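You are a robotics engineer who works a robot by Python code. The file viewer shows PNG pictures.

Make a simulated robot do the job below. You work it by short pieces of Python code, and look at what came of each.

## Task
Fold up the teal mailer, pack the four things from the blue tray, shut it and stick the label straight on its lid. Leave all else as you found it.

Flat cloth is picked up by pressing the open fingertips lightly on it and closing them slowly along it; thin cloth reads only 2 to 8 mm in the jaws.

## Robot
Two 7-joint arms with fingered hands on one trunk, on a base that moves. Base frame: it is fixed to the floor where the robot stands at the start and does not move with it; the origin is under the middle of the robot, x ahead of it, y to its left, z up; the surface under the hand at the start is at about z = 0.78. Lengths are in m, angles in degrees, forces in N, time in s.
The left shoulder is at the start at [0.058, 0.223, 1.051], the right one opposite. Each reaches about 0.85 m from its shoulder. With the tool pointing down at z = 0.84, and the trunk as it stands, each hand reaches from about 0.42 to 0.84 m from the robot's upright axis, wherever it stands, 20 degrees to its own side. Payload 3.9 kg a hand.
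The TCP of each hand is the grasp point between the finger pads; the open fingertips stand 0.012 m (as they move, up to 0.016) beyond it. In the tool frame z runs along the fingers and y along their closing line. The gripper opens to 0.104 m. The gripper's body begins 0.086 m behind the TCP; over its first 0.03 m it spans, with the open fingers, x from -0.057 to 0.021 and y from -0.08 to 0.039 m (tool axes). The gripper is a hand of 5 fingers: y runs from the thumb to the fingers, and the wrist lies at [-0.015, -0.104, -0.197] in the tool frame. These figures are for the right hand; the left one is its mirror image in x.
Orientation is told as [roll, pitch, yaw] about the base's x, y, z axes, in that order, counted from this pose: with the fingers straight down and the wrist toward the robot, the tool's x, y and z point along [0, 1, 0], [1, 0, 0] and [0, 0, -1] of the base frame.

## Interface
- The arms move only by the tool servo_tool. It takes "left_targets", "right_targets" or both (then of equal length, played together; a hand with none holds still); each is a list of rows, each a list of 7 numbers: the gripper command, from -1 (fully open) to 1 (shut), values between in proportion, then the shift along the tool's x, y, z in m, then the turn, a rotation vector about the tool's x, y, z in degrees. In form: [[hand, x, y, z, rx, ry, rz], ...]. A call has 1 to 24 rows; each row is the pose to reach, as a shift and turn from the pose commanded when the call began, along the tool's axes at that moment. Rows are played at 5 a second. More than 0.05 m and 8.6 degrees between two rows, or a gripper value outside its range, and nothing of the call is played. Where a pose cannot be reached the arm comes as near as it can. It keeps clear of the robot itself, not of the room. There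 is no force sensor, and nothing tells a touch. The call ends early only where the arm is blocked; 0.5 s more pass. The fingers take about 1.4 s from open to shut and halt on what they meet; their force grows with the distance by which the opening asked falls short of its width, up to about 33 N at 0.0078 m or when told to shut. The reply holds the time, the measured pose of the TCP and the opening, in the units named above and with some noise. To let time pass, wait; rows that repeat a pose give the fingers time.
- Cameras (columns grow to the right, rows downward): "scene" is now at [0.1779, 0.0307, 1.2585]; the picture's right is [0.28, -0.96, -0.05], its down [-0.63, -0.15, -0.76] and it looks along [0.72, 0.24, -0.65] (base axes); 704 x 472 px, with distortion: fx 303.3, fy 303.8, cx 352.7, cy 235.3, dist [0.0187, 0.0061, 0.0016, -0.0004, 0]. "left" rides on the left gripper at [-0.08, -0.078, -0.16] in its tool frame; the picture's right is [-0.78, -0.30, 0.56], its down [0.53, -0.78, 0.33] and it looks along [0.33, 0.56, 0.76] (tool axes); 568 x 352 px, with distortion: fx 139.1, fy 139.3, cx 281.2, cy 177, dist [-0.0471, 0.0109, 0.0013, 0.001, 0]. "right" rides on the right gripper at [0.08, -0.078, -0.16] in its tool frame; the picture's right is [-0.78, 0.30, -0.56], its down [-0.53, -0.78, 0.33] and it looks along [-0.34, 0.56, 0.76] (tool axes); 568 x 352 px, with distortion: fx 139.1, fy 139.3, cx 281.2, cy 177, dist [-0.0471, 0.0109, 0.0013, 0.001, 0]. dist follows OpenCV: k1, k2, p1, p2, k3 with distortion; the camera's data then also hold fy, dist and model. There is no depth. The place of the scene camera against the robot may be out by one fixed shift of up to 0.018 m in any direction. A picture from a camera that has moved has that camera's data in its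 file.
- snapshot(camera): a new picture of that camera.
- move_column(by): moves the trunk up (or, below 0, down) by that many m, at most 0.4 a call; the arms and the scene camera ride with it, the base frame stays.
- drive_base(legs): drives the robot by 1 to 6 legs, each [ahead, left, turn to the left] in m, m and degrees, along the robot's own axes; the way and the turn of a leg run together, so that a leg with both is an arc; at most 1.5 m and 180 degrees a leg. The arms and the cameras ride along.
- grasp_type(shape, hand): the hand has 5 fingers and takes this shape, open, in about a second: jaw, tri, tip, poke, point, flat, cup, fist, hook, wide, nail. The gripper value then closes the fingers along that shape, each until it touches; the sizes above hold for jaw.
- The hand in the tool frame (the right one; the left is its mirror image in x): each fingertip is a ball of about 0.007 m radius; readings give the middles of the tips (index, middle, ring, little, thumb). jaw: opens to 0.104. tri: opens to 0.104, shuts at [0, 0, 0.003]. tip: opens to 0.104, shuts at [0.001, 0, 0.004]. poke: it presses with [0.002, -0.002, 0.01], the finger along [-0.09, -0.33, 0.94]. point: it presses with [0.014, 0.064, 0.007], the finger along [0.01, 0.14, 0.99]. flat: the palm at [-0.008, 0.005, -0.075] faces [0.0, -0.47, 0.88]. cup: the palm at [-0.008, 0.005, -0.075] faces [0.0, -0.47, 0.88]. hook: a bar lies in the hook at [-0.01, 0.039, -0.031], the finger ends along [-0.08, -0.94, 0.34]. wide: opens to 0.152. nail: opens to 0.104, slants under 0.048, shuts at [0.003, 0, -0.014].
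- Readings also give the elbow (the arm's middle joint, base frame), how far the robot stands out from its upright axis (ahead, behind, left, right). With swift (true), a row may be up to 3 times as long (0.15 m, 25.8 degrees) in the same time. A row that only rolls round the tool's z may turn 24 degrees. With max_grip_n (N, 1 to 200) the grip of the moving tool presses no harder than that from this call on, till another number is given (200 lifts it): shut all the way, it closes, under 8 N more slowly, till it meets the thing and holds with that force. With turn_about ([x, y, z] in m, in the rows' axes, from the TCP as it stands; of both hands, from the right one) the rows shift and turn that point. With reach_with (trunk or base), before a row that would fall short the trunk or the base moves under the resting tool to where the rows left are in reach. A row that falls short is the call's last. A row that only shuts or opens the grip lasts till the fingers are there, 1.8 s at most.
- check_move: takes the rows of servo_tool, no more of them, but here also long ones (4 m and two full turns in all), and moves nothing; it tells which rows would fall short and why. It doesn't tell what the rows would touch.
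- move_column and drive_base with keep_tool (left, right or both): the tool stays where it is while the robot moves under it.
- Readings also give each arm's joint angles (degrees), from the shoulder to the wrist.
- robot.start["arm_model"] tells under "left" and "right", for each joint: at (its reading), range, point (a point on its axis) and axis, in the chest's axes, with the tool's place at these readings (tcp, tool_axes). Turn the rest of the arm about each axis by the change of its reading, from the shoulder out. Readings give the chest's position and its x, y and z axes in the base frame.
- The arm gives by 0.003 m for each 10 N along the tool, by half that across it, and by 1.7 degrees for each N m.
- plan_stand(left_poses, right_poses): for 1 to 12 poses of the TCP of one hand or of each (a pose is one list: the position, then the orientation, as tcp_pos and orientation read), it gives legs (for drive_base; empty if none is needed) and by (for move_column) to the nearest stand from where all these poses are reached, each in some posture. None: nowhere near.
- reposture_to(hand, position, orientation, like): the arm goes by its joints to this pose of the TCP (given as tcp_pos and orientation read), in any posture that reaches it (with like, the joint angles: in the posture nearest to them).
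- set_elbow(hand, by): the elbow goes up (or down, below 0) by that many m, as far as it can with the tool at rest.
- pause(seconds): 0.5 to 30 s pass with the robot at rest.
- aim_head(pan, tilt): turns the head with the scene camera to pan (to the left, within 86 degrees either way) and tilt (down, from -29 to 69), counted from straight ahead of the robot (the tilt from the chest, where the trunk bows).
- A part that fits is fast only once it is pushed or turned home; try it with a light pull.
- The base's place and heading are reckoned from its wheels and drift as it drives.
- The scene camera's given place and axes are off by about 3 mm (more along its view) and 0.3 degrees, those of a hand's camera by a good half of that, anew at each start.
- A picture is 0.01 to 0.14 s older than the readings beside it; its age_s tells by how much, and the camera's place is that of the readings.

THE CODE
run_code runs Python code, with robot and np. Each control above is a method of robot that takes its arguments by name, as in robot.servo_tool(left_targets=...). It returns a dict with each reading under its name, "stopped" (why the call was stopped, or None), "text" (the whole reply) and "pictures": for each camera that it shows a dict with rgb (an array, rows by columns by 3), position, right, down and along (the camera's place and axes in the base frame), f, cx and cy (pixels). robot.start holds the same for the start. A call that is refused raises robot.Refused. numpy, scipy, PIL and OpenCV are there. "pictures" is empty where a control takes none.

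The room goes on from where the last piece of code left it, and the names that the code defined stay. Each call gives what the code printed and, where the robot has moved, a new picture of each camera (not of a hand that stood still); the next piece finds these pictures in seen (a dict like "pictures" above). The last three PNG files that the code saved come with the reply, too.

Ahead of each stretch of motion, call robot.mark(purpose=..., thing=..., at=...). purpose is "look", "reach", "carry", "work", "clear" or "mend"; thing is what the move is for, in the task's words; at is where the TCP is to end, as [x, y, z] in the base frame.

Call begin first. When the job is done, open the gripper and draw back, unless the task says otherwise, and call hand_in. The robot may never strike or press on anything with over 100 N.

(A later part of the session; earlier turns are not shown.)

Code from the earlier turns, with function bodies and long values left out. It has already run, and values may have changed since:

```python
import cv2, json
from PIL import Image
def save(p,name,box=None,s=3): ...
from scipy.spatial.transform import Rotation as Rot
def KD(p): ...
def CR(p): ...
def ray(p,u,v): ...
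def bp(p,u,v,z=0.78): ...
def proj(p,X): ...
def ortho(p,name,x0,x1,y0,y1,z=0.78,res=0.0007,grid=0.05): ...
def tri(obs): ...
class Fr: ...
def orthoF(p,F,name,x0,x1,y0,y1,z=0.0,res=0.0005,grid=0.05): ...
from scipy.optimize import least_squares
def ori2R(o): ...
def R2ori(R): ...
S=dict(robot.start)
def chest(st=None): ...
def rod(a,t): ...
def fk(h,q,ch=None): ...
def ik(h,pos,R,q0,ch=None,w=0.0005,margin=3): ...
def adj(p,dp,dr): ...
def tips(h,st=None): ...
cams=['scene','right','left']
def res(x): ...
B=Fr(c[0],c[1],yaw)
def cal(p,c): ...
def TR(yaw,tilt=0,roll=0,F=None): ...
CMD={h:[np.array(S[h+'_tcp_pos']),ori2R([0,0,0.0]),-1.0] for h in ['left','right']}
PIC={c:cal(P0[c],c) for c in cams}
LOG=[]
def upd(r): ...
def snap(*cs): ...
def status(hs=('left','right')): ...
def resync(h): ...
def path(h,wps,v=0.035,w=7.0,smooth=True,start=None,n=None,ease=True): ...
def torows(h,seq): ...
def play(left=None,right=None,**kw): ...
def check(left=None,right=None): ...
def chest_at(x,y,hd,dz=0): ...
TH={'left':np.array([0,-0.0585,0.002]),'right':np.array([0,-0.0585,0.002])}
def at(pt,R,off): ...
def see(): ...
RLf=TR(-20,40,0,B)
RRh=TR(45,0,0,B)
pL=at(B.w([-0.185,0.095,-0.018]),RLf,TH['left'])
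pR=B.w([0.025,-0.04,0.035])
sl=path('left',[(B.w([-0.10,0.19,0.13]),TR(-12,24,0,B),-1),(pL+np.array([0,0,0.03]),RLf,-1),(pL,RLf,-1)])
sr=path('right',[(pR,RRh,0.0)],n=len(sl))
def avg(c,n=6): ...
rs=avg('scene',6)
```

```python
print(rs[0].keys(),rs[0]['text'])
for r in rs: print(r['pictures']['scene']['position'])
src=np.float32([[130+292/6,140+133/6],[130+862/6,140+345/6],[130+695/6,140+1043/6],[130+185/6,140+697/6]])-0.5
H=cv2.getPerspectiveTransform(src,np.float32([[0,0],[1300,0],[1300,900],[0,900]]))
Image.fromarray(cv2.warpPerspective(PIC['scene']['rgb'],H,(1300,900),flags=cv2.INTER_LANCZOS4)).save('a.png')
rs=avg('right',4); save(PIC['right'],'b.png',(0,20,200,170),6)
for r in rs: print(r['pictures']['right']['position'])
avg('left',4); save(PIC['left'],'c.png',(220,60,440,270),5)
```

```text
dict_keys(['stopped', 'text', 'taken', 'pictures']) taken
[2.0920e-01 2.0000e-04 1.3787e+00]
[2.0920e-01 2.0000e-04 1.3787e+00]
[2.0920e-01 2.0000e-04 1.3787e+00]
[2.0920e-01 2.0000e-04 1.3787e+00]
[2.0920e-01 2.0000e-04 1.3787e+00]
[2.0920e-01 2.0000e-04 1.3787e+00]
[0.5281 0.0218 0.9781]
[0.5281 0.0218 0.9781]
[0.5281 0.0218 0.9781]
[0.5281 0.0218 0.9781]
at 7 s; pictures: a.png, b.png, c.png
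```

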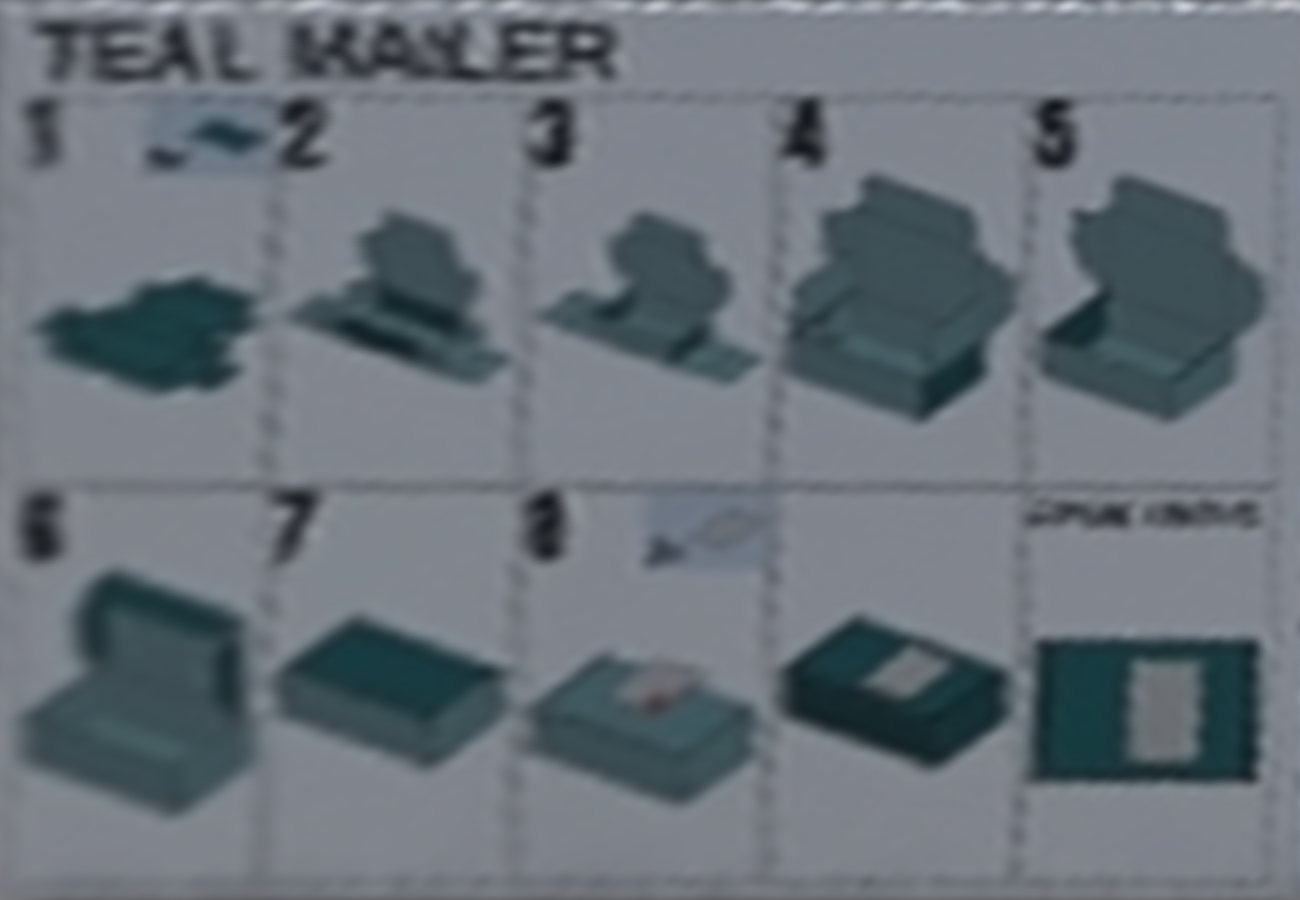

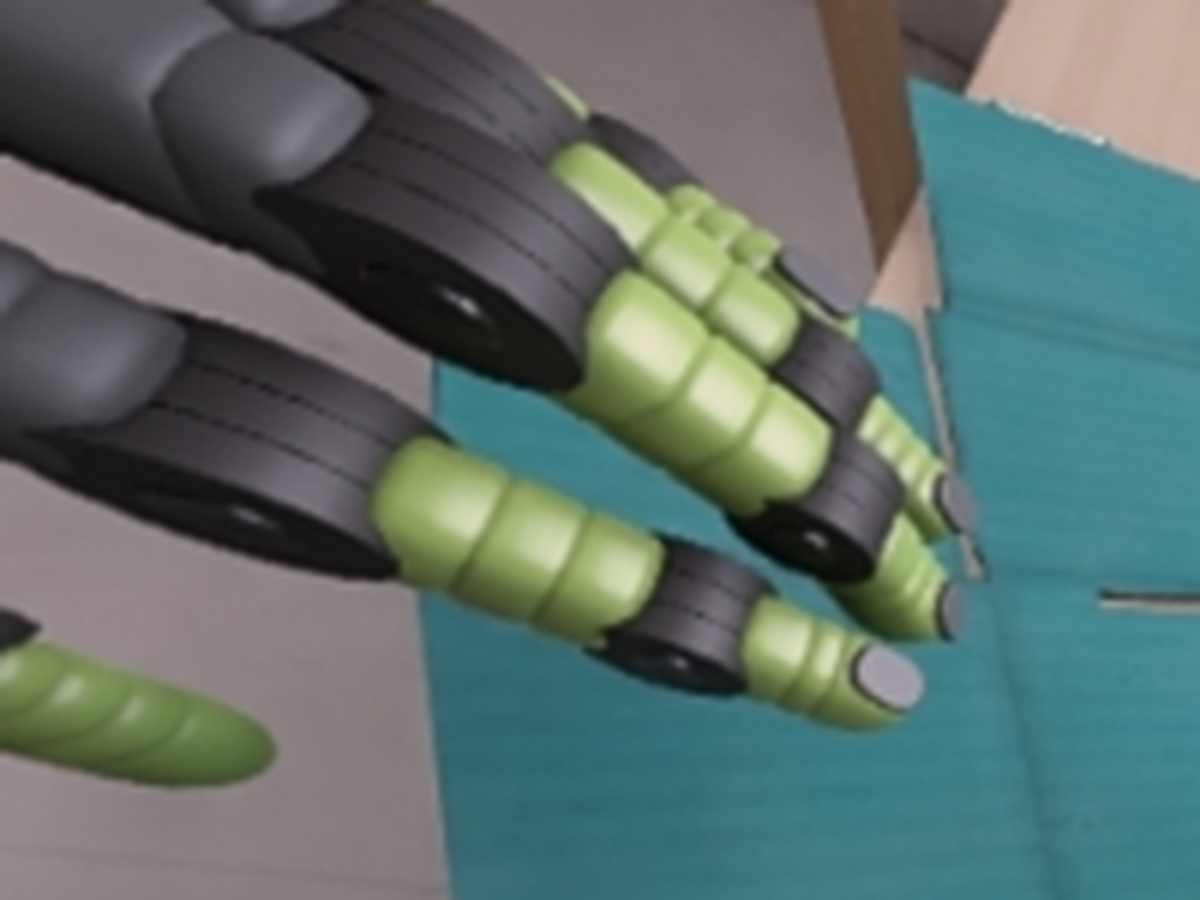

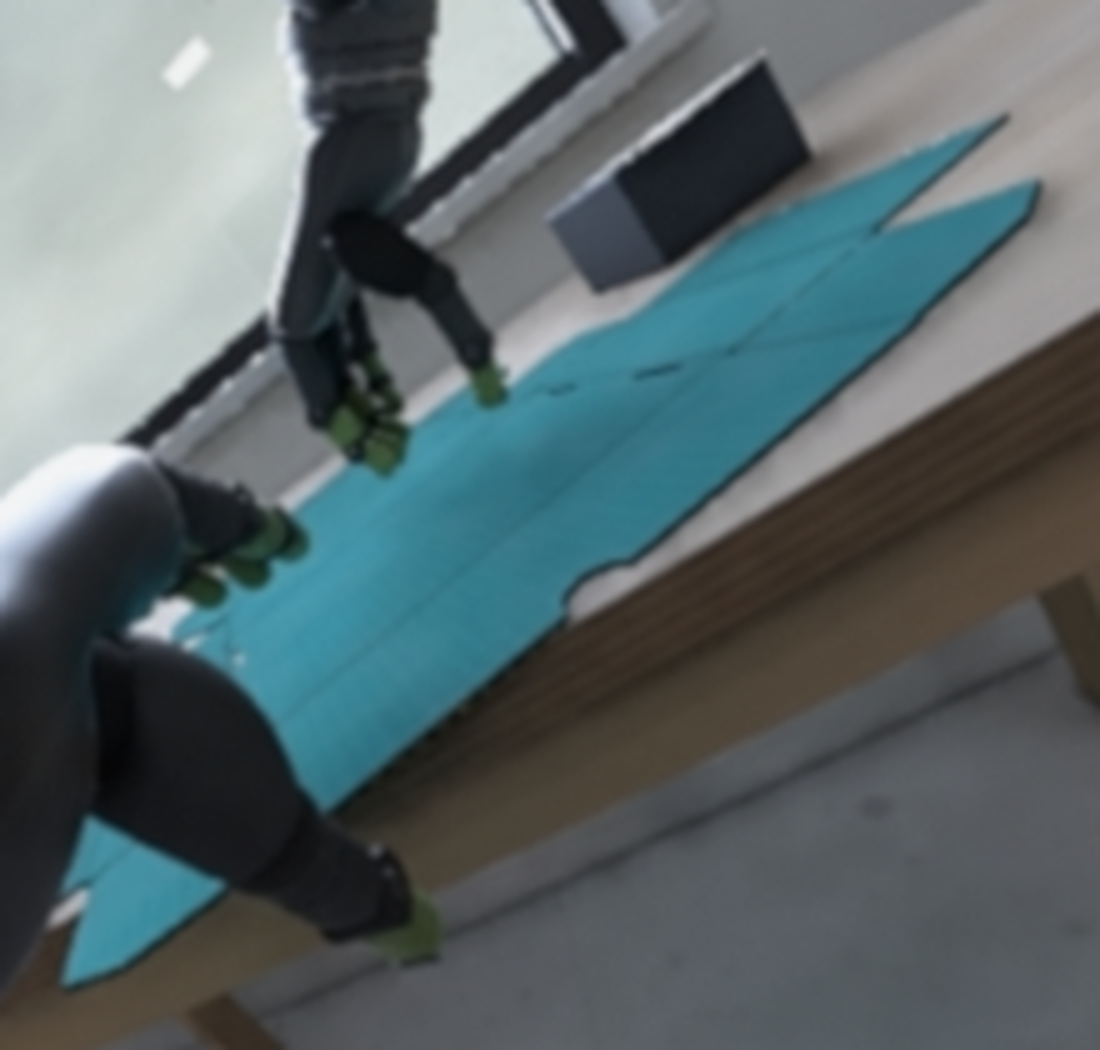

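```python
def c2p(X,Y,box,s): return (box[0]+X/s-0.5,box[1]+Y/s-0.5)
bx=(220,60)
for nm,(X,Y),b in [('riF',(1006,116),(-0.0743,-0.2753)),('re',(1040,181),(-0.1365,-0.1919)),('le',(66,985),(-0.1365,0.1919)),('sFR',(657,373),(-0.042,-0.1143)),('notch',(590,573),(-0.1434,0))]:
    u,v=c2p(X,Y,bx,5); d=ray(PIC['left'],u,v); o=PIC['left']['position']; T=B.w([*b,0])
    t=np.dot(T[:2]-o[:2],d[:2])/np.dot(d[:2],d[:2]); print(nm,B.l(o+t*d).round(4))
print(B.l(PIC['left']['position']))
for h in ['left','right']:
    p,R,pp=fk(h,S[h+'_joint angles']); print(h,(p-CMD[h][0]).round(4),(np.array(S[h+'_tcp_pos'])-CMD[h][0]).round(4))
# thumb of right hand: ip joint & tip
for nm,a,b in [('tip',c2p(489,388,bx,5),(267,228.5)),('ip',c2p(479,355,bx,5),(275,232))]:
    X,e=tri([(PIC['left'],*a),(PIC['right'],*b)]); print(nm,(ori2R(S['right_orientation']).T@(X-S['right_tcp_pos'])).round(4),e)
save(PIC['right'],'a.png',(250,150,340,255),10)
```

```text
riF [-0.073  -0.2743  0.0032]
re [-0.1363 -0.1918  0.003 ]
le [-0.1354  0.1904  0.0039]
sFR [-0.0421 -0.1145  0.0036]
notch [-0.1449 -0.0042  0.0039]
[-0.32320608  0.05921107  0.0938    ]
left [ 0.0005 -0.0038  0.002 ] [ 0.0017 -0.0027 -0.    ]
right [-0.0034 -0.0026  0.0047] [-0.0013 -0.0003  0.0034]
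tip [ 0.0037 -0.0386 -0.0002] [[0.1, -0.1], [0.0, -0.2]]
ip [-0.0002 -0.0418 -0.015 ] [[0.1, -0.0], [-0.0, -0.2]]
at 7 s; pictures: a.png
```

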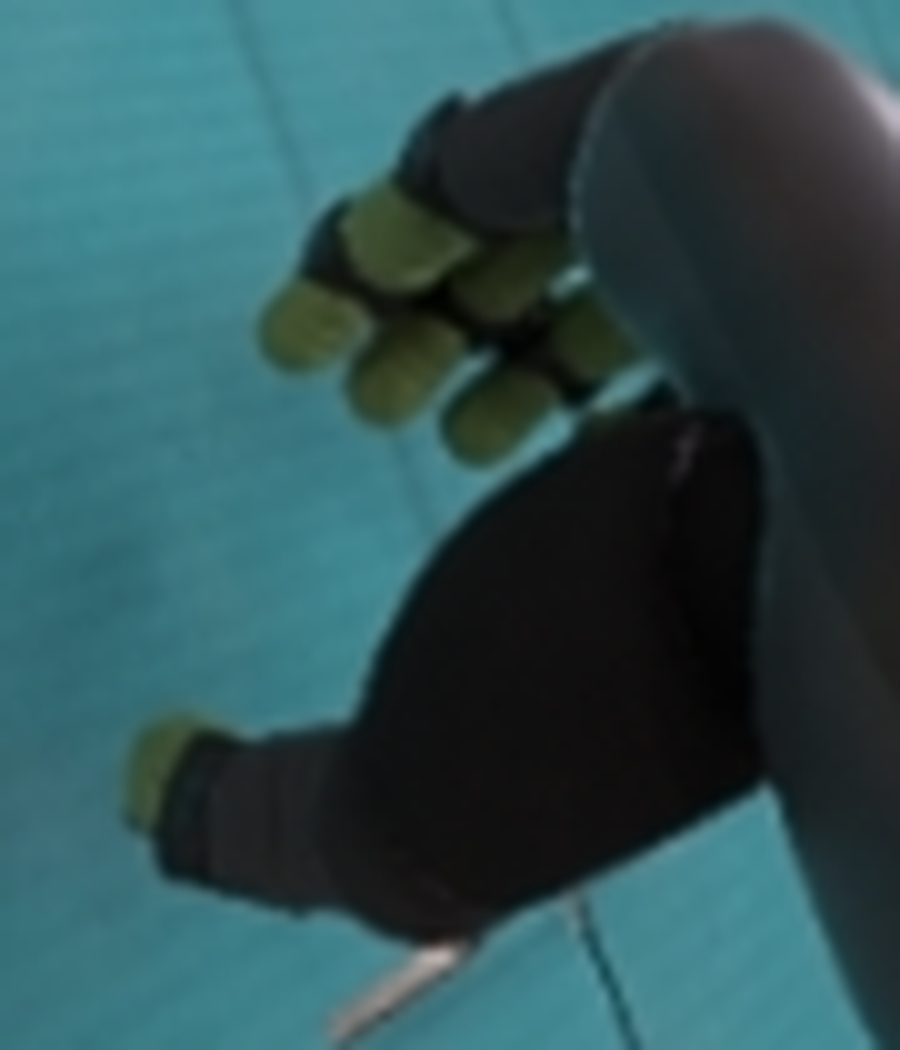

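```python
CMD['right'][0]=CMD['right'][0]+np.array([-1.5,-0.7,3.3])/1000
CMD['left'][0]=CMD['left'][0]+np.array([1.2,-2.7,0.5])/1000
RLf=TR(-20,47,0,B)
def Lth(p,R=None,g=-1,v=0.02):
    R=RLf if R is None else R
    return (at(B.w(p),R,TH['left']),R,g,v)
def arcF(th,r=0.060,y=0.092):
    t=np.radians(th); return [-0.079-r*np.cos(t)-0.008*np.sin(t),y,0.002+r*np.sin(t)-0.008*np.cos(t)]
sr=path('right',[(B.w([0.025,-0.04,0.018]),RRh,0.0,0.012),(B.w([0.025,-0.04,0.0115]),RRh,0.0,0.004)])
sl=path('left',[Lth([-0.165,0.095,-0.028]),Lth([-0.145,0.095,-0.027],v=0.01)],n=len(sr))
robot.mark(purpose='reach',thing='teal mailer (base and front wall)',at=sl[-1][0].tolist())
play(sl,sr); status(); print(S['right_fingertips'])
save(PIC['left'],'a.png',(220,60,440,270),4)
```

```text
left B [-0.1103  0.0849  0.0172] ori [0.4, -46.9, -4.7] err [-2.2  2.5  0.1] 0.4 deg w 0.1039 jaw q [-14.6, 19.6, -24.6, 118.2, -37.1, -14.4, 46.6]
right B [ 0.0254 -0.0393  0.0147] ori [0.1, -0.2, 60.7] err [0.1 0.8 3.2] 0.2 deg w 0.0522 jaw q [52.3, 22.4, -57.5, 83.4, 49.8, -60.2, 2.7]
t 8.8 stopped None chest [0.0891, -0.0646, 1.1593]
[[0.0062, 0.0329, 0.0039], [-0.0103, 0.0331, 0.0041], [-0.027, 0.0338, 0.0001], [-0.0415, 0.0347, -0.0121], [0.0003, -0.0339, 0.0022]]
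at 9 s; pictures: scene, right, left, a.png
```

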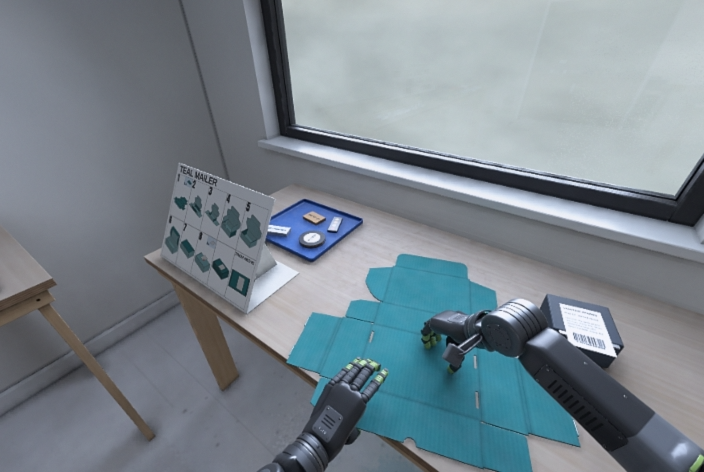

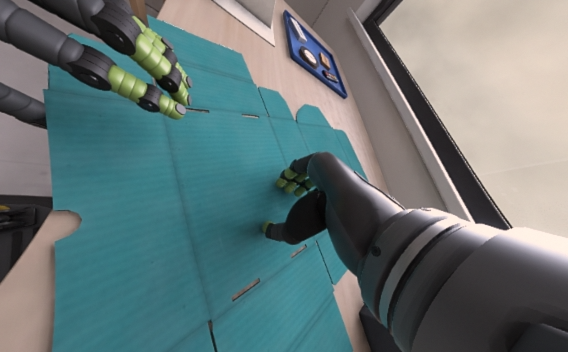

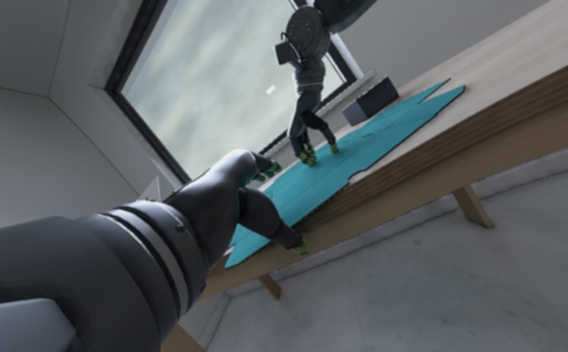

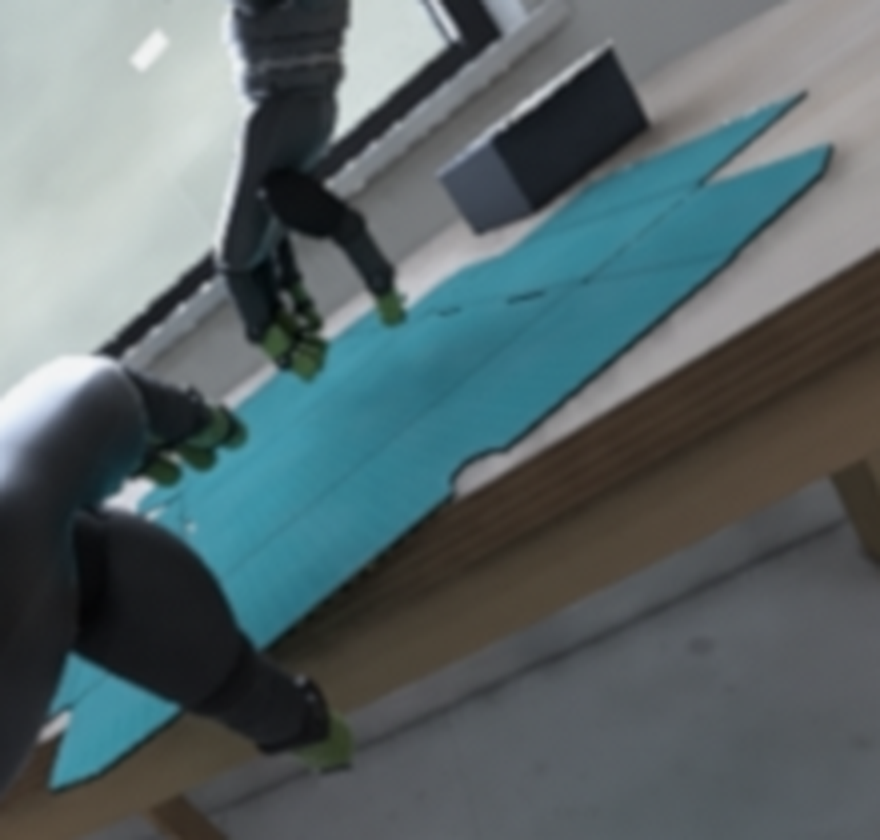

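```python
wps=[Lth([-0.143,0.094,-0.008],v=0.012)]+[Lth(arcF(t),v=0.014) for t in range(15,121,15)]
sl=path('left',wps)
robot.mark(purpose='work',thing='teal mailer front wall',at=sl[-1][0].tolist())
play(sl); status(); print(S['left_fingertips'])
save(PIC['scene'],'a.png',(270,240,600,472),4)
```

```text
left B [-0.02    0.08    0.1014] ori [0.4, -46.9, -4.7] err [-0.5  1.1 -0.7] 0.4 deg w 0.1021 jaw q [9.9, 27.0, -32.7, 118.9, -17.0, -32.5, 42.2]
right B [ 0.0274 -0.0391  0.0141] ori [0.1, -0.4, 60.7] err [2.  1.5 2.6] 0.4 deg w 0.0522 jaw q [52.3, 22.4, -57.5, 83.5, 49.8, -60.1, 2.7]
t 11.6 stopped None chest [0.0896, -0.0638, 1.1593]
[[-0.0062, 0.0588, 0.0037], [0.0102, 0.0589, 0.004], [0.0279, 0.0596, -0.0001], [0.0429, 0.0571, -0.019], [-0.0001, -0.0608, 0.0008]]
at 12 s; pictures: scene, left, a.png
```

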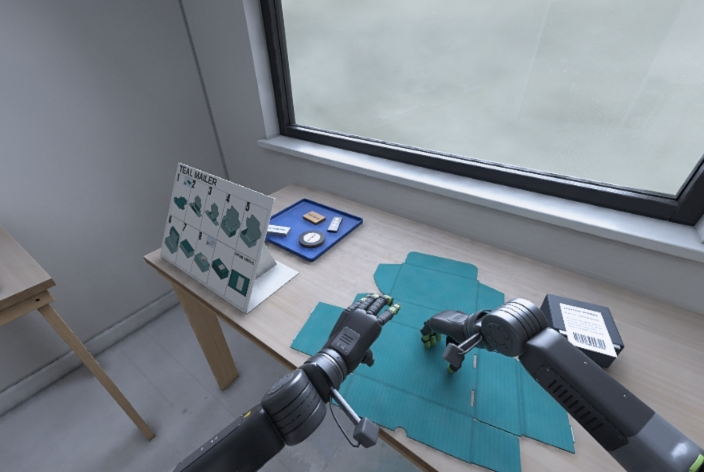

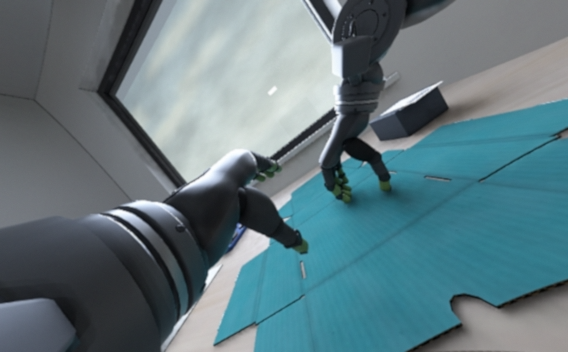

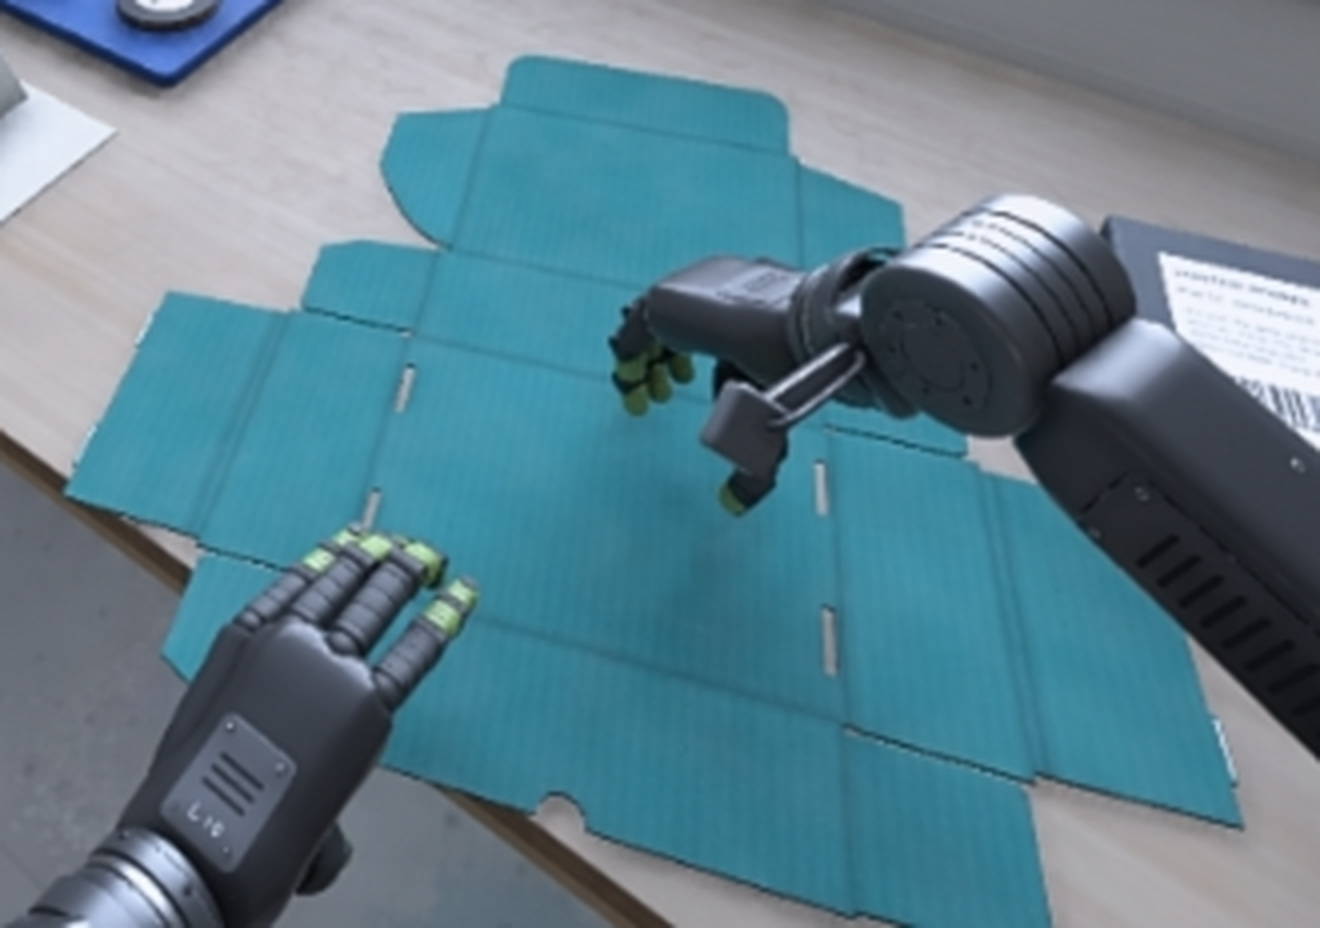

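```python
def look(n=3):
    for c in cams: avg(c,n)
look()
orthoF(PIC['scene'],B,'a.png',-0.2,0.42,-0.35,0.35,z=0.003,res=0.0007)
save(PIC['left'],'b.png',(180,100,568,352),3.5)
save(PIC['right'],'c.png',(0,0,400,352),3)
print(S['right_fingertips'])
```

```text
[[0.0062, 0.0329, 0.0039], [-0.0103, 0.0331, 0.0041], [-0.027, 0.0338, 0.0001], [-0.0415, 0.0347, -0.0121], [-0.0005, -0.0347, 0.0026]]
at 12 s; pictures: a.png, b.png, c.png
```

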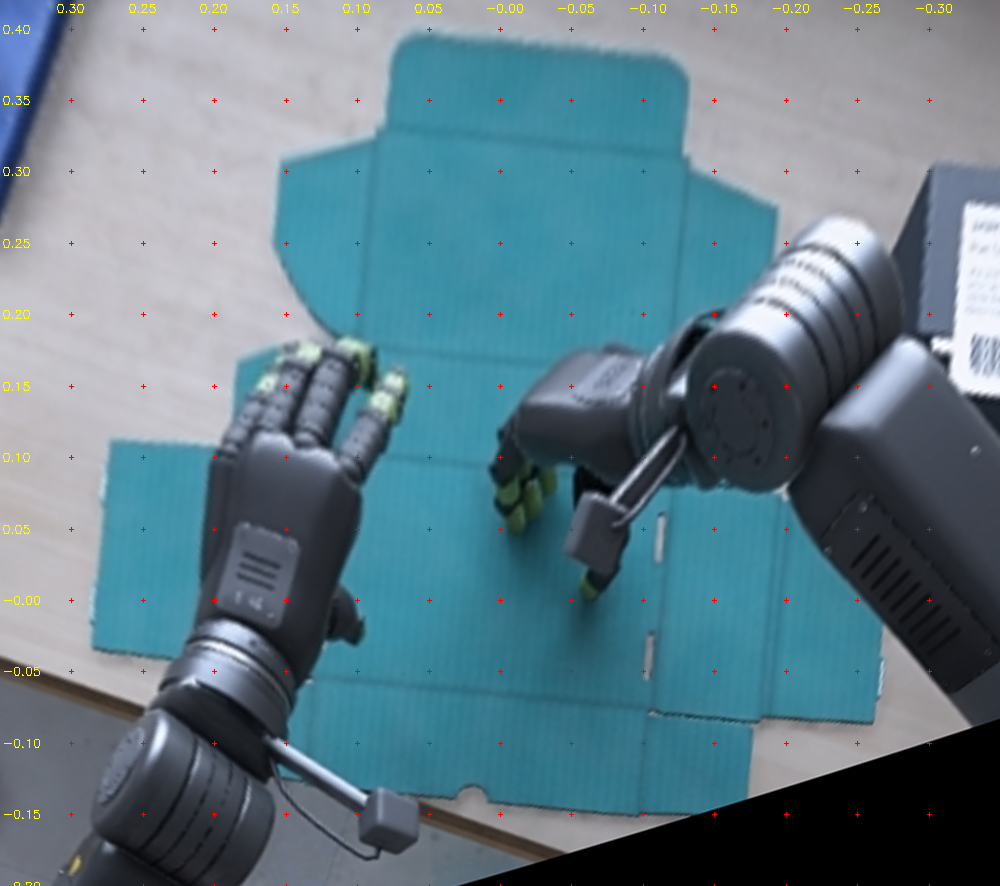

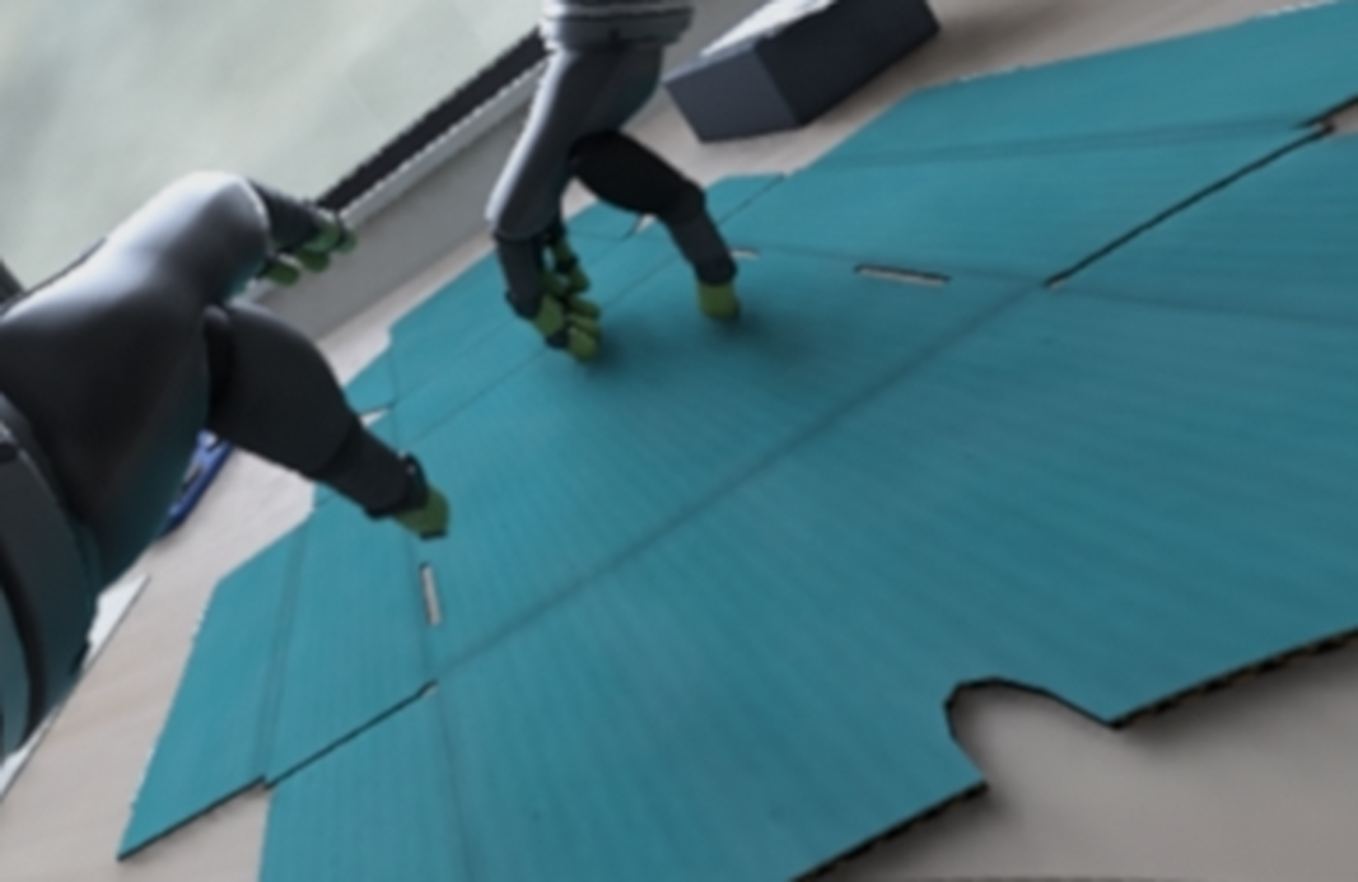

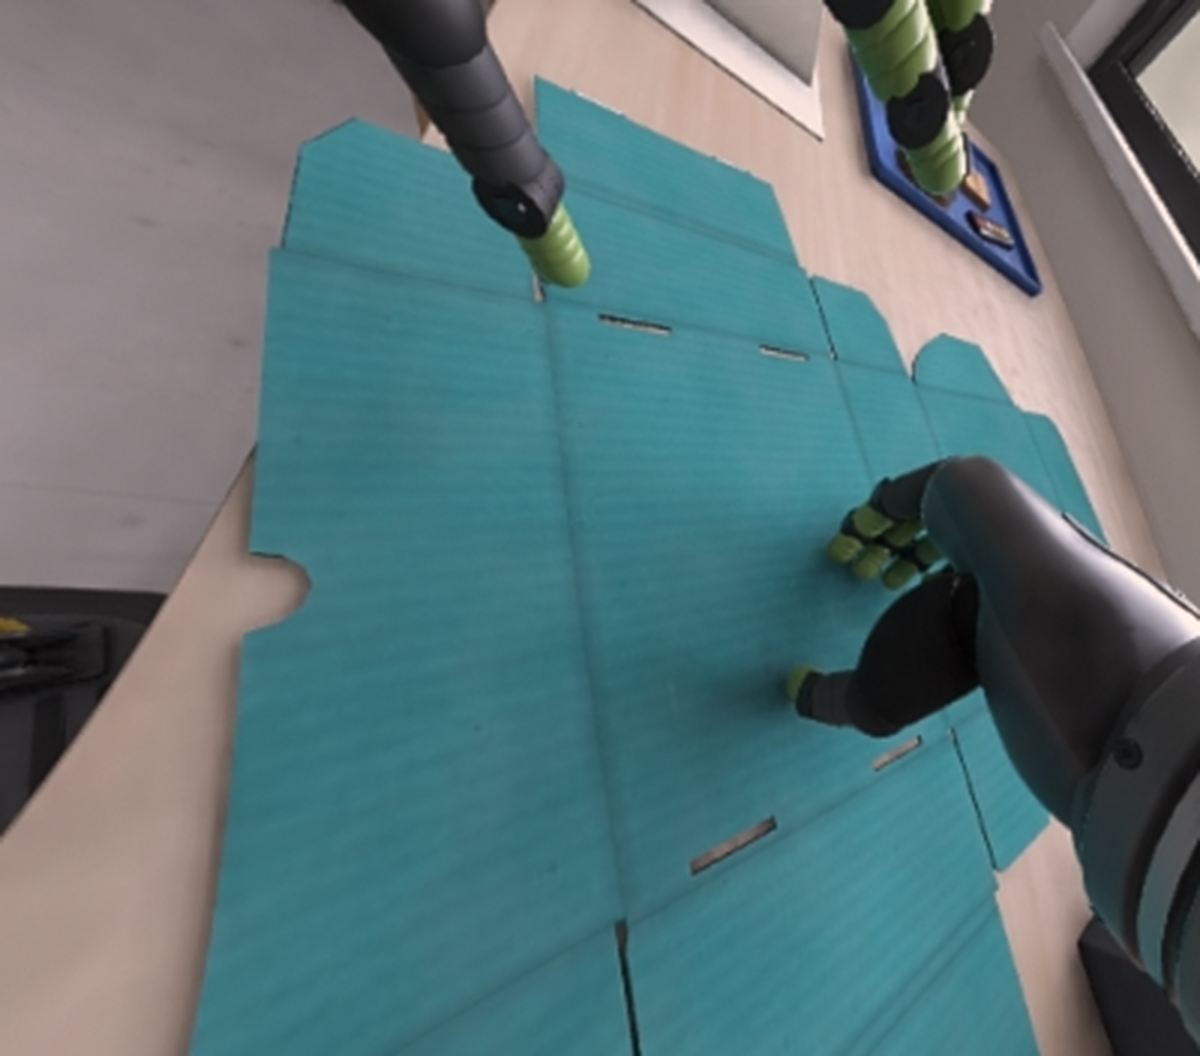

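```python
def Hm(p,axis,deg):
    R=rod(np.array(axis,float),np.radians(deg)); M=np.eye(4); M[:3,:3]=R; M[:3,3]=np.array(p)-R@np.array(p); return M
DX=0.0792; DY=0.120; HW=0.0753; ZH=-0.0012
def panels(a):
    """a: dict of fold angles; returns {name:(4x4, polygon)} in blank frame (z=0 inner face of base)"""
    g=lambda k:a.get(k,0.0); out={}
    out['base']=(np.eye(4),[(DX,DY),(DX,-DY),(-DX,-DY),(-DX,DY)])
    MF=Hm([-DX,0,ZH],[0,1,0],g('F')); MB=Hm([DX,0,ZH],[0,-1,0],g('B'))
    out['F']=(MF,[(-DX,0.117),(-DX-HW,0.117),(-DX-HW,0.011),(-0.1435,0.004),(-0.1435,-0.004),(-DX-HW,-0.011),(-DX-HW,-0.117),(-DX,-0.117)])
    out['B']=(MB,[(DX,0.117),(DX+HW,0.117),(DX+HW,-0.117),(DX,-0.117)])
    ML=MB@Hm([DX+HW,0,ZH],[0,-1,0],g('lid')); out['lid']=(ML,[(DX+HW,0.109),(0.3085,0.109),(0.3085,-0.109),(DX+HW,-0.109)])
    out['tuck']=(ML@Hm([0.3085,0,ZH],[0,-1,0],g('tuck')),[(0.3085,0.104),(0.362,0.103),(0.372,0.098),(0.377,0.088),(0.377,-0.088),(0.372,-0.098),(0.362,-0.103),(0.3085,-0.104)])
    for s,n in ((1,'L'),(-1,'R')):
        for sx,M,m in ((-1,MF,'F'),(1,MB,'B')):
            out['e'+m+n]=(M@Hm([0,s*0.117,ZH],[s,0,0],g('e'+m+n)),[(sx*x,s*y) for x,y in [(0.0825,0.117),(0.0825,0.1885),(0.0855,0.1916),(0.1355,0.1916),(0.1475,0.168),(0.151,0.117)]])
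        M1=Hm([0,s*DY,ZH],[s,0,0],g('o'+n)); out['o'+n]=(M1,[(0.079,s*DY),(0.079,s*0.1955),(-0.079,s*0.1955),(-0.079,s*DY)])
        M2=M1@Hm([0,s*0.1955,ZH],[s,0,0],g('s'+n)); out['s'+n]=(M2,[(0.0755,s*0.1955),(0.0755,s*0.2025),(-0.0755,s*0.2025),(-0.0755,s*0.1955)])
        M3=M2@Hm([0,s*0.2025,ZH],[s,0,0],g('i'+n)); out['i'+n]=(M3,[(0.0755,s*0.2025),(0.0735,s*0.2755),(-0.0735,s*0.2755),(-0.0755,s*0.2025)])
        out['d'+n]=(ML@Hm([0,s*0.109,ZH],[s,0,0],g('d'+n)),[(x,s*y) for x,y in [(0.157,0.109),(0.160,0.125),(0.172,0.143),(0.195,0.161),(0.222,0.175),(0.279,0.175),(0.300,0.109)]])
        for sx in (1,-1): out['slot%s%s'%('B' if sx>0 else 'F',n)]=(np.eye(4),[(sx*0.025,s*0.1115),(sx*0.059,s*0.1115),(sx*0.059,s*0.117),(sx*0.025,s*0.117)])
    return out
def ppt(a,name,xy,z=0.0):
    M=panels(a)[name][0]; return M[:3,:3]@np.array([xy[0],xy[1],z])+M[:3,3]
def overlay(p,F,a,name,box=None,s=3,only=None,pts=None):
    box=box or (0,0,p['rgb'].shape[1],p['rgb'].shape[0])
    im=Image.fromarray(p['rgb']).crop(box); im=np.ascontiguousarray(np.array(im.resize((int(im.width*s),int(im.height*s)),Image.LANCZOS)))
    for k,(M,poly) in panels(a).items():
        if only is not None and k not in only: continue
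        P=np.array([[x,y,0] for x,y in poly+[poly[0]]])@M[:3,:3].T+M[:3,3]
        Q=np.concatenate([np.linspace(P[i],P[i+1],8) for i in range(len(P)-1)])
        uv=proj(p,F.w(Q)); ok=(np.abs(uv).max(1)<2000)
        uv=(uv+0.5-np.array(box[:2]))*s-0.5
        for i in range(len(uv)-1):
            if ok[i] and ok[i+1]: cv2.line(im,tuple((uv[i]*16).round().astype(int).tolist()),tuple((uv[i+1]*16).round().astype(int).tolist()),(255,60,0),1,cv2.LINE_AA,4)
    if pts is not None:
        for u in (proj(p,pts)+0.5-np.array(box[:2]))*s-0.5: cv2.drawMarker(im,(int(u[0]),int(u[1])),(255,255,0),cv2.MARKER_CROSS,9,1)
    Image.fromarray(im).save(name)
def fit(obs,F,a,free,pose=True,z=False):
    """obs: (pic,(u,v),panel,(x,y)); returns new frame, angles"""
    def unpack(x):
        G=Fr(F.o[0]+x[0]*pose,F.o[1]+x[1]*pose,F.yaw+x[2]*pose*100,F.o[2]+x[3]*z); b=dict(a); b.update({k:a.get(k,0)+x[4+i]*100 for i,k in enumerate(free)}); return G,b
    def f(x):
        G,b=unpack(x); pn=panels(b); r=[]
        for p,uv,k,xy in obs:
            M=pn[k][0]; r+=list(proj(p,G.w(M[:3,:3]@np.array([xy[0],xy[1],xy[2] if len(xy)>2 else 0])+M[:3,3]))[0]-uv)
        return np.r_[r,x*1e-3]
    r=least_squares(f,np.zeros(4+len(free))); G,b=unpack(r.x)
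    print('pose',G.o.round(4),round(G.yaw,2),{k:round(b[k],1) for k in free},'res',r.fun[:2*len(obs)].round(1).tolist())
    return G,b
B0=B
X=Fr(B.o[0],B.o[1],B.yaw,0.783)
pr=PIC['right']; pl=PIC['left']
o=[(pr,c2p(635,323.5,(0,0),3),'base',(-0.042,0.1143)),(pr,c2p(784,352.5,(0,0),3),'base',(0.042,0.1143)),(pr,c2p(733.5,845.5,(0,0),3),'base',(-0.042,-0.1143)),(pr,c2p(897.5,753.5,(0,0),3),'base',(0.042,-0.1143)),(pr,c2p(537,75,(0,0),3),'iL',(-0.0735,0.2755)),(pr,c2p(771,183,(0,0),3),'iL',(0.0735,0.2755))]
X,A=fit(o,X,{},[],z=True)
o2=[(pr,c2p(272,249,(0,0),3),'F',(-0.1545,0.117)),(pr,c2p(310,585,(0,0),3),'F',(-0.1435,0.0)),(pl,c2p(975,683,(180,100),3.5),'F',(-0.1435,0.0))]
_,A=fit(o2,X,{},['F'],pose=False)
print(X.l(tips('right')).round(4))
overlay(pr,X,A,'a.png',(0,0,400,352),3,pts=tips('right')); overlay(pl,X,A,'b.png',(180,100,568,352),3.5,pts=tips('right'))
```

```text
pose [0.6123 0.0905 0.7813] 10.02 {} res [0.3, 0.1, 0.6, 0.3, -0.3, -0.3, 0.0, -0.1, -1.0, -0.5, 0.8, 0.9]
pose [0.6123 0.0905 0.7813] 10.02 {'F': np.float64(0.6)} res [-3.1, -2.5, -2.0, -1.1, -1.0, 6.4]
[[ 0.0365 -0.0123  0.0091]
 [ 0.0494 -0.0226  0.0089]
 [ 0.0628 -0.0326  0.0129]
 [ 0.0745 -0.0412  0.0251]
 [-0.0011 -0.0688  0.0099]]
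at 12 s; pictures: a.png, b.png
```

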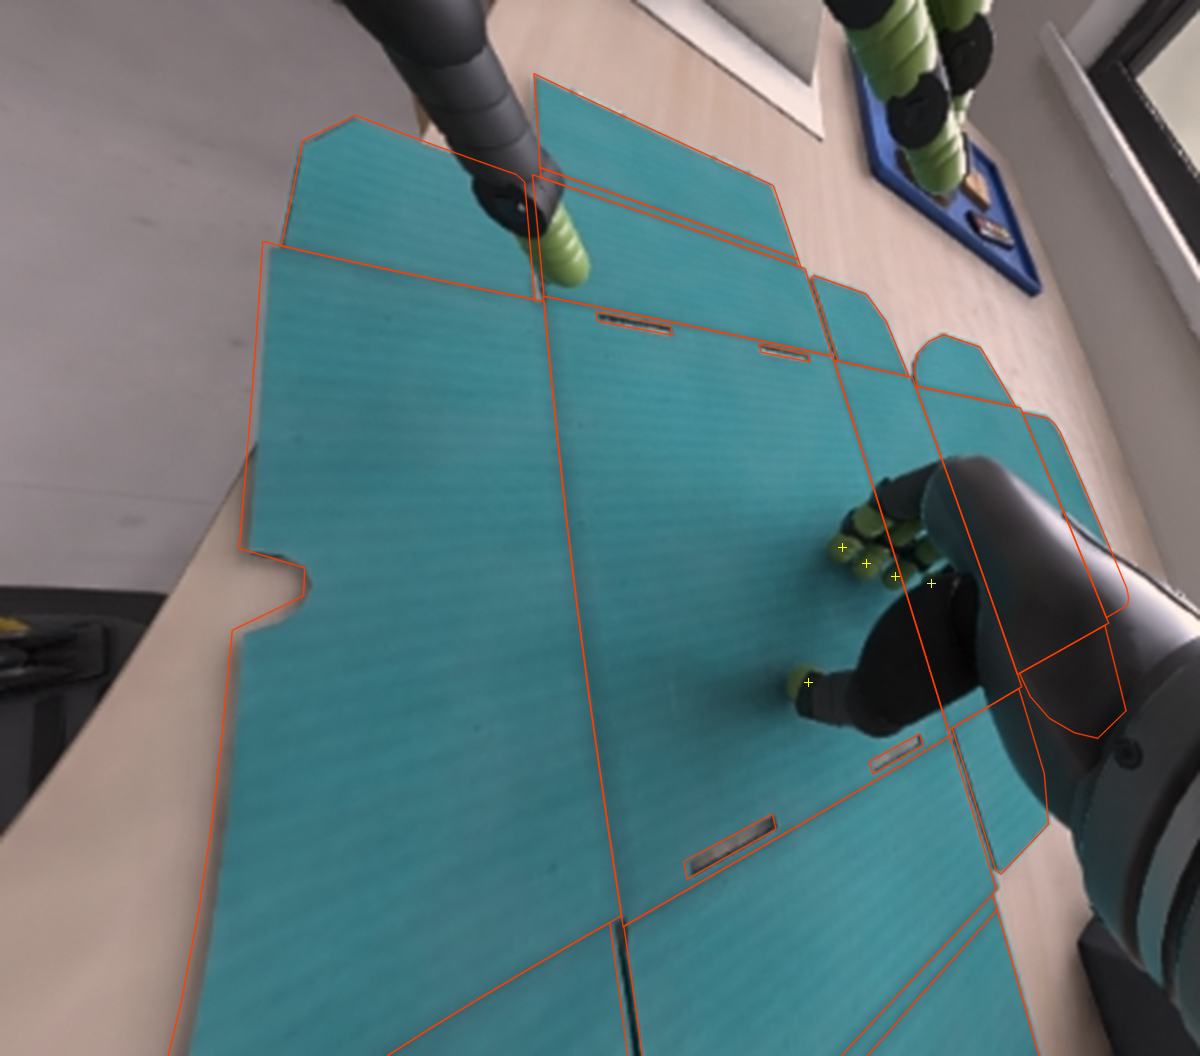

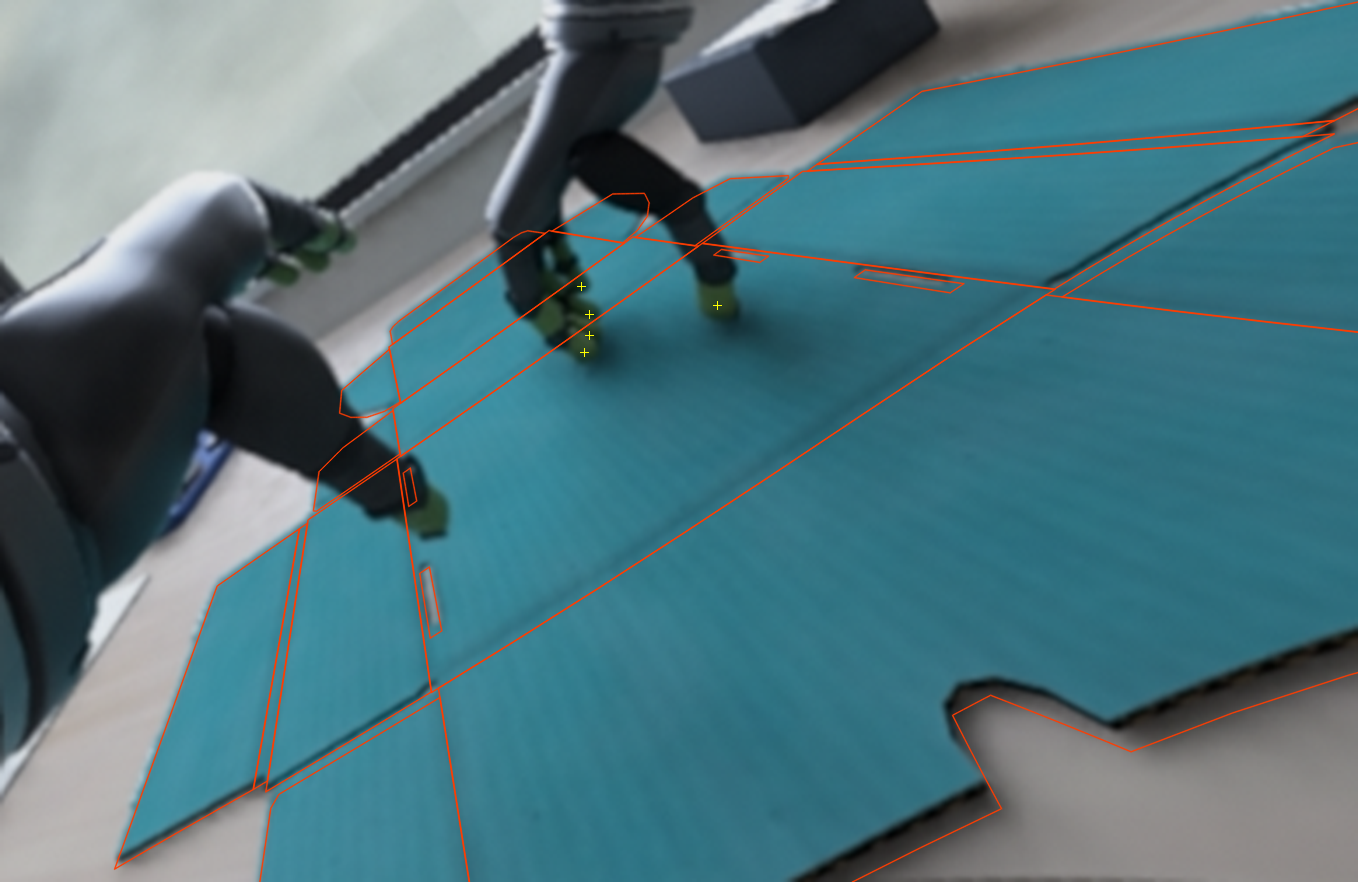

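```python
ch=(np.array([0.0896,-0.064,1.1596]),chest()[1])
for q in ([53.9,23.3,-57.0,86.5,50.5,-63.4,4.5],[52.3,22.4,-57.5,83.4,49.8,-60.2,2.7],[52.3,22.4,-57.5,83.5,49.8,-60.1,2.7]):
    p,R,_=fk('right',q,ch); print(B.l(p).round(4),R2ori(R).round(2))
for t in LOG: print([l for l in t.split('\n') if 'chest' in l or 'right_tcp' in l or 'right_elbow' in l or 'trunk' in l])
print(LOG[-1])
```

```text
[ 0.0208 -0.0414  0.0389] [ 4.000e-02 -8.000e-02  6.062e+01]
[ 0.0245 -0.0404  0.0153] [ 0.12 -0.29 60.63]
[ 0.0245 -0.0397  0.016 ] [ 0.11 -0.45 60.71]
['right_tcp_pos: [0.6364, 0.0512, 0.8184]', 'right_elbow: [0.4546, -0.3137, 0.9745]', 'trunk travel left (down, up): [-0.274, 0.117]', 'chest position: [0.0898, -0.0642, 1.1603]', 'chest axes: [[0.9624, 0.2669, -0.0508], [-0.2673, 0.9636, -0.0002], [0.0489, 0.0137, 0.9987]]']
['right_tcp_pos: [0.6378, 0.0523, 0.7947]', 'right_elbow: [0.4497, -0.3084, 0.9639]', 'trunk travel left (down, up): [-0.274, 0.117]', 'chest position: [0.0891, -0.0646, 1.1593]', 'chest axes: [[0.9624, 0.267, -0.0501], [-0.2674, 0.9636, -0.0002], [0.0482, 0.0136, 0.9987]]']
['right_tcp_pos: [0.6397, 0.053, 0.7941]', 'right_elbow: [0.4497, -0.3084, 0.9639]', 'trunk travel left (down, up): [-0.274, 0.117]', 'chest position: [0.0896, -0.0638, 1.1593]', 'chest axes: [[0.9624, 0.2669, -0.0511], [-0.2672, 0.9636, -0.0002], [0.0492, 0.0139, 0.9987]]']
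time: 11.6
left_tcp_pos: [0.5617, 0.1547, 0.8814]
left_orientation: [0.4, -46.9, -4.7]
left_width: 0.1021
left_shape: jaw
left_fingertips: [[-0.0062, 0.0588, 0.0037], [0.0102, 0.0589, 0.004], [0.0279, 0.0596, -0.0001], [0.0429, 0.0571, -0.019], [-0.0001, -0.0608, 0.0008]]
left_joint angles: [9.9, 27.0, -32.7, 118.9, -17.0, -32.5, 42.2]
left_elbow: [0.0831, 0.3087, 0.8661]
right_tcp_pos: [0.6397, 0.053, 0.7941]
right_orientation: [0.1, -0.4, 60.7]
right_width: 0.0522
right_shape: jaw
right_fingertips: [[0.0062, 0.0329, 0.0039], [-0.0103, 0.0331, 0.0041], [-0.027, 0.0338, 0.0001], [-0.0415, 0.0347, -0.0121], [-0.0005, -0.0347, 0.0026]]
right_joint angles: [52.3, 22.4, -57.5, 83.5, 49.8, -60.1, 2.7]
right_elbow: [0.4497, -0.3084, 0.9639]
left joints allow a turn about the tool's z of: [110.0, -40.0]
trunk travel left (down, up): [-0.274, 0.117]
robot x, y, heading: [0.1059, -0.0635, 15.5]
stands out: [0.616, 0.382, 0.437, 0.411]
chest position: [0.0896, -0.0638, 1.1593]
chest axes: [[0.9624, 0.2669, -0.0511], [-0.2672, 0.9636, -0.0002], [0.0492, 0.0139, 0.9987]]
head pan, tilt: [16.4, 31.2]
at 12 s; pictures: none, as the robot has not moved
```

```python
def gw(w): return 1-2*w/0.104
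RLf=TR(-20,50,0,B0)
pL=B0.w([-0.215,0.085,0.004])
robot.mark(purpose='mend',thing='teal mailer (draw it back over the table edge)',at=pL.tolist())
upd(robot.grasp_type(shape='nail',hand='left')); print(S['left_fingertips'])
sl=path('left',[(B0.w([-0.16,0.085,0.075]),RLf,gw(0.06)),(B0.w([-0.205,0.085,0.04]),RLf,gw(0.042)),(pL,RLf,gw(0.042))],v=0.028)
dR=Rot.from_euler('z',5.5,degrees=True).as_matrix()
sr=path('right',[(CMD['right'][0]+B0.R@np.array([-0.027,-0.004,0]),dR@CMD['right'][1],0.0)],n=len(sl))
play(sl,sr); status(); print(S['left_fingertips'],S['right_fingertips'])
look()
orthoF(PIC['scene'],B0,'a.png',-0.22,0.42,-0.35,0.35,z=0.002,res=0.0007)
save(PIC['left'],'b.png',(200,100,420,290),5)
save(PIC['right'],'c.png',(0,0,400,352),3)
```

```text
[[-0.0012, 0.0577, 0.0016], [0.0094, -0.0039, -0.0462], [0.0246, -0.0066, -0.0527], [0.0361, -0.0094, -0.0563], [-0.0001, -0.0608, 0.0008]]
left B [-0.2156  0.088   0.0018] ori [0.0, -50.0, -4.6] err [-1.4  2.7 -2.2] 0.4 deg w 0.0422 nail q [-39.7, 5.1, -12.1, 122.0, -46.4, 10.2, 41.0]
right B [-0.0012 -0.0447  0.0144] ori [-0.1, -0.2, 66.2] err [ 0.9 -0.5  2.9] 0.2 deg w 0.0526 jaw q [50.7, 25.6, -57.9, 88.8, 53.0, -60.6, -1.3]
t 15.9 stopped None chest [0.0884, -0.0653, 1.1586]
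[[-0.0016, 0.0275, -0.0129], [0.0097, -0.0035, -0.0457], [0.025, -0.0074, -0.0553], [0.0359, -0.008, -0.0613], [-0.0016, -0.0291, -0.0148]] [[0.0067, 0.0319, 0.0024], [-0.0103, 0.0331, 0.0041], [-0.027, 0.0338, 0.0001], [-0.0415, 0.0347, -0.0121], [0.0006, -0.0347, 0.0032]]
at 16 s; pictures: scene, right, left, a.png, b.png, c.png
```

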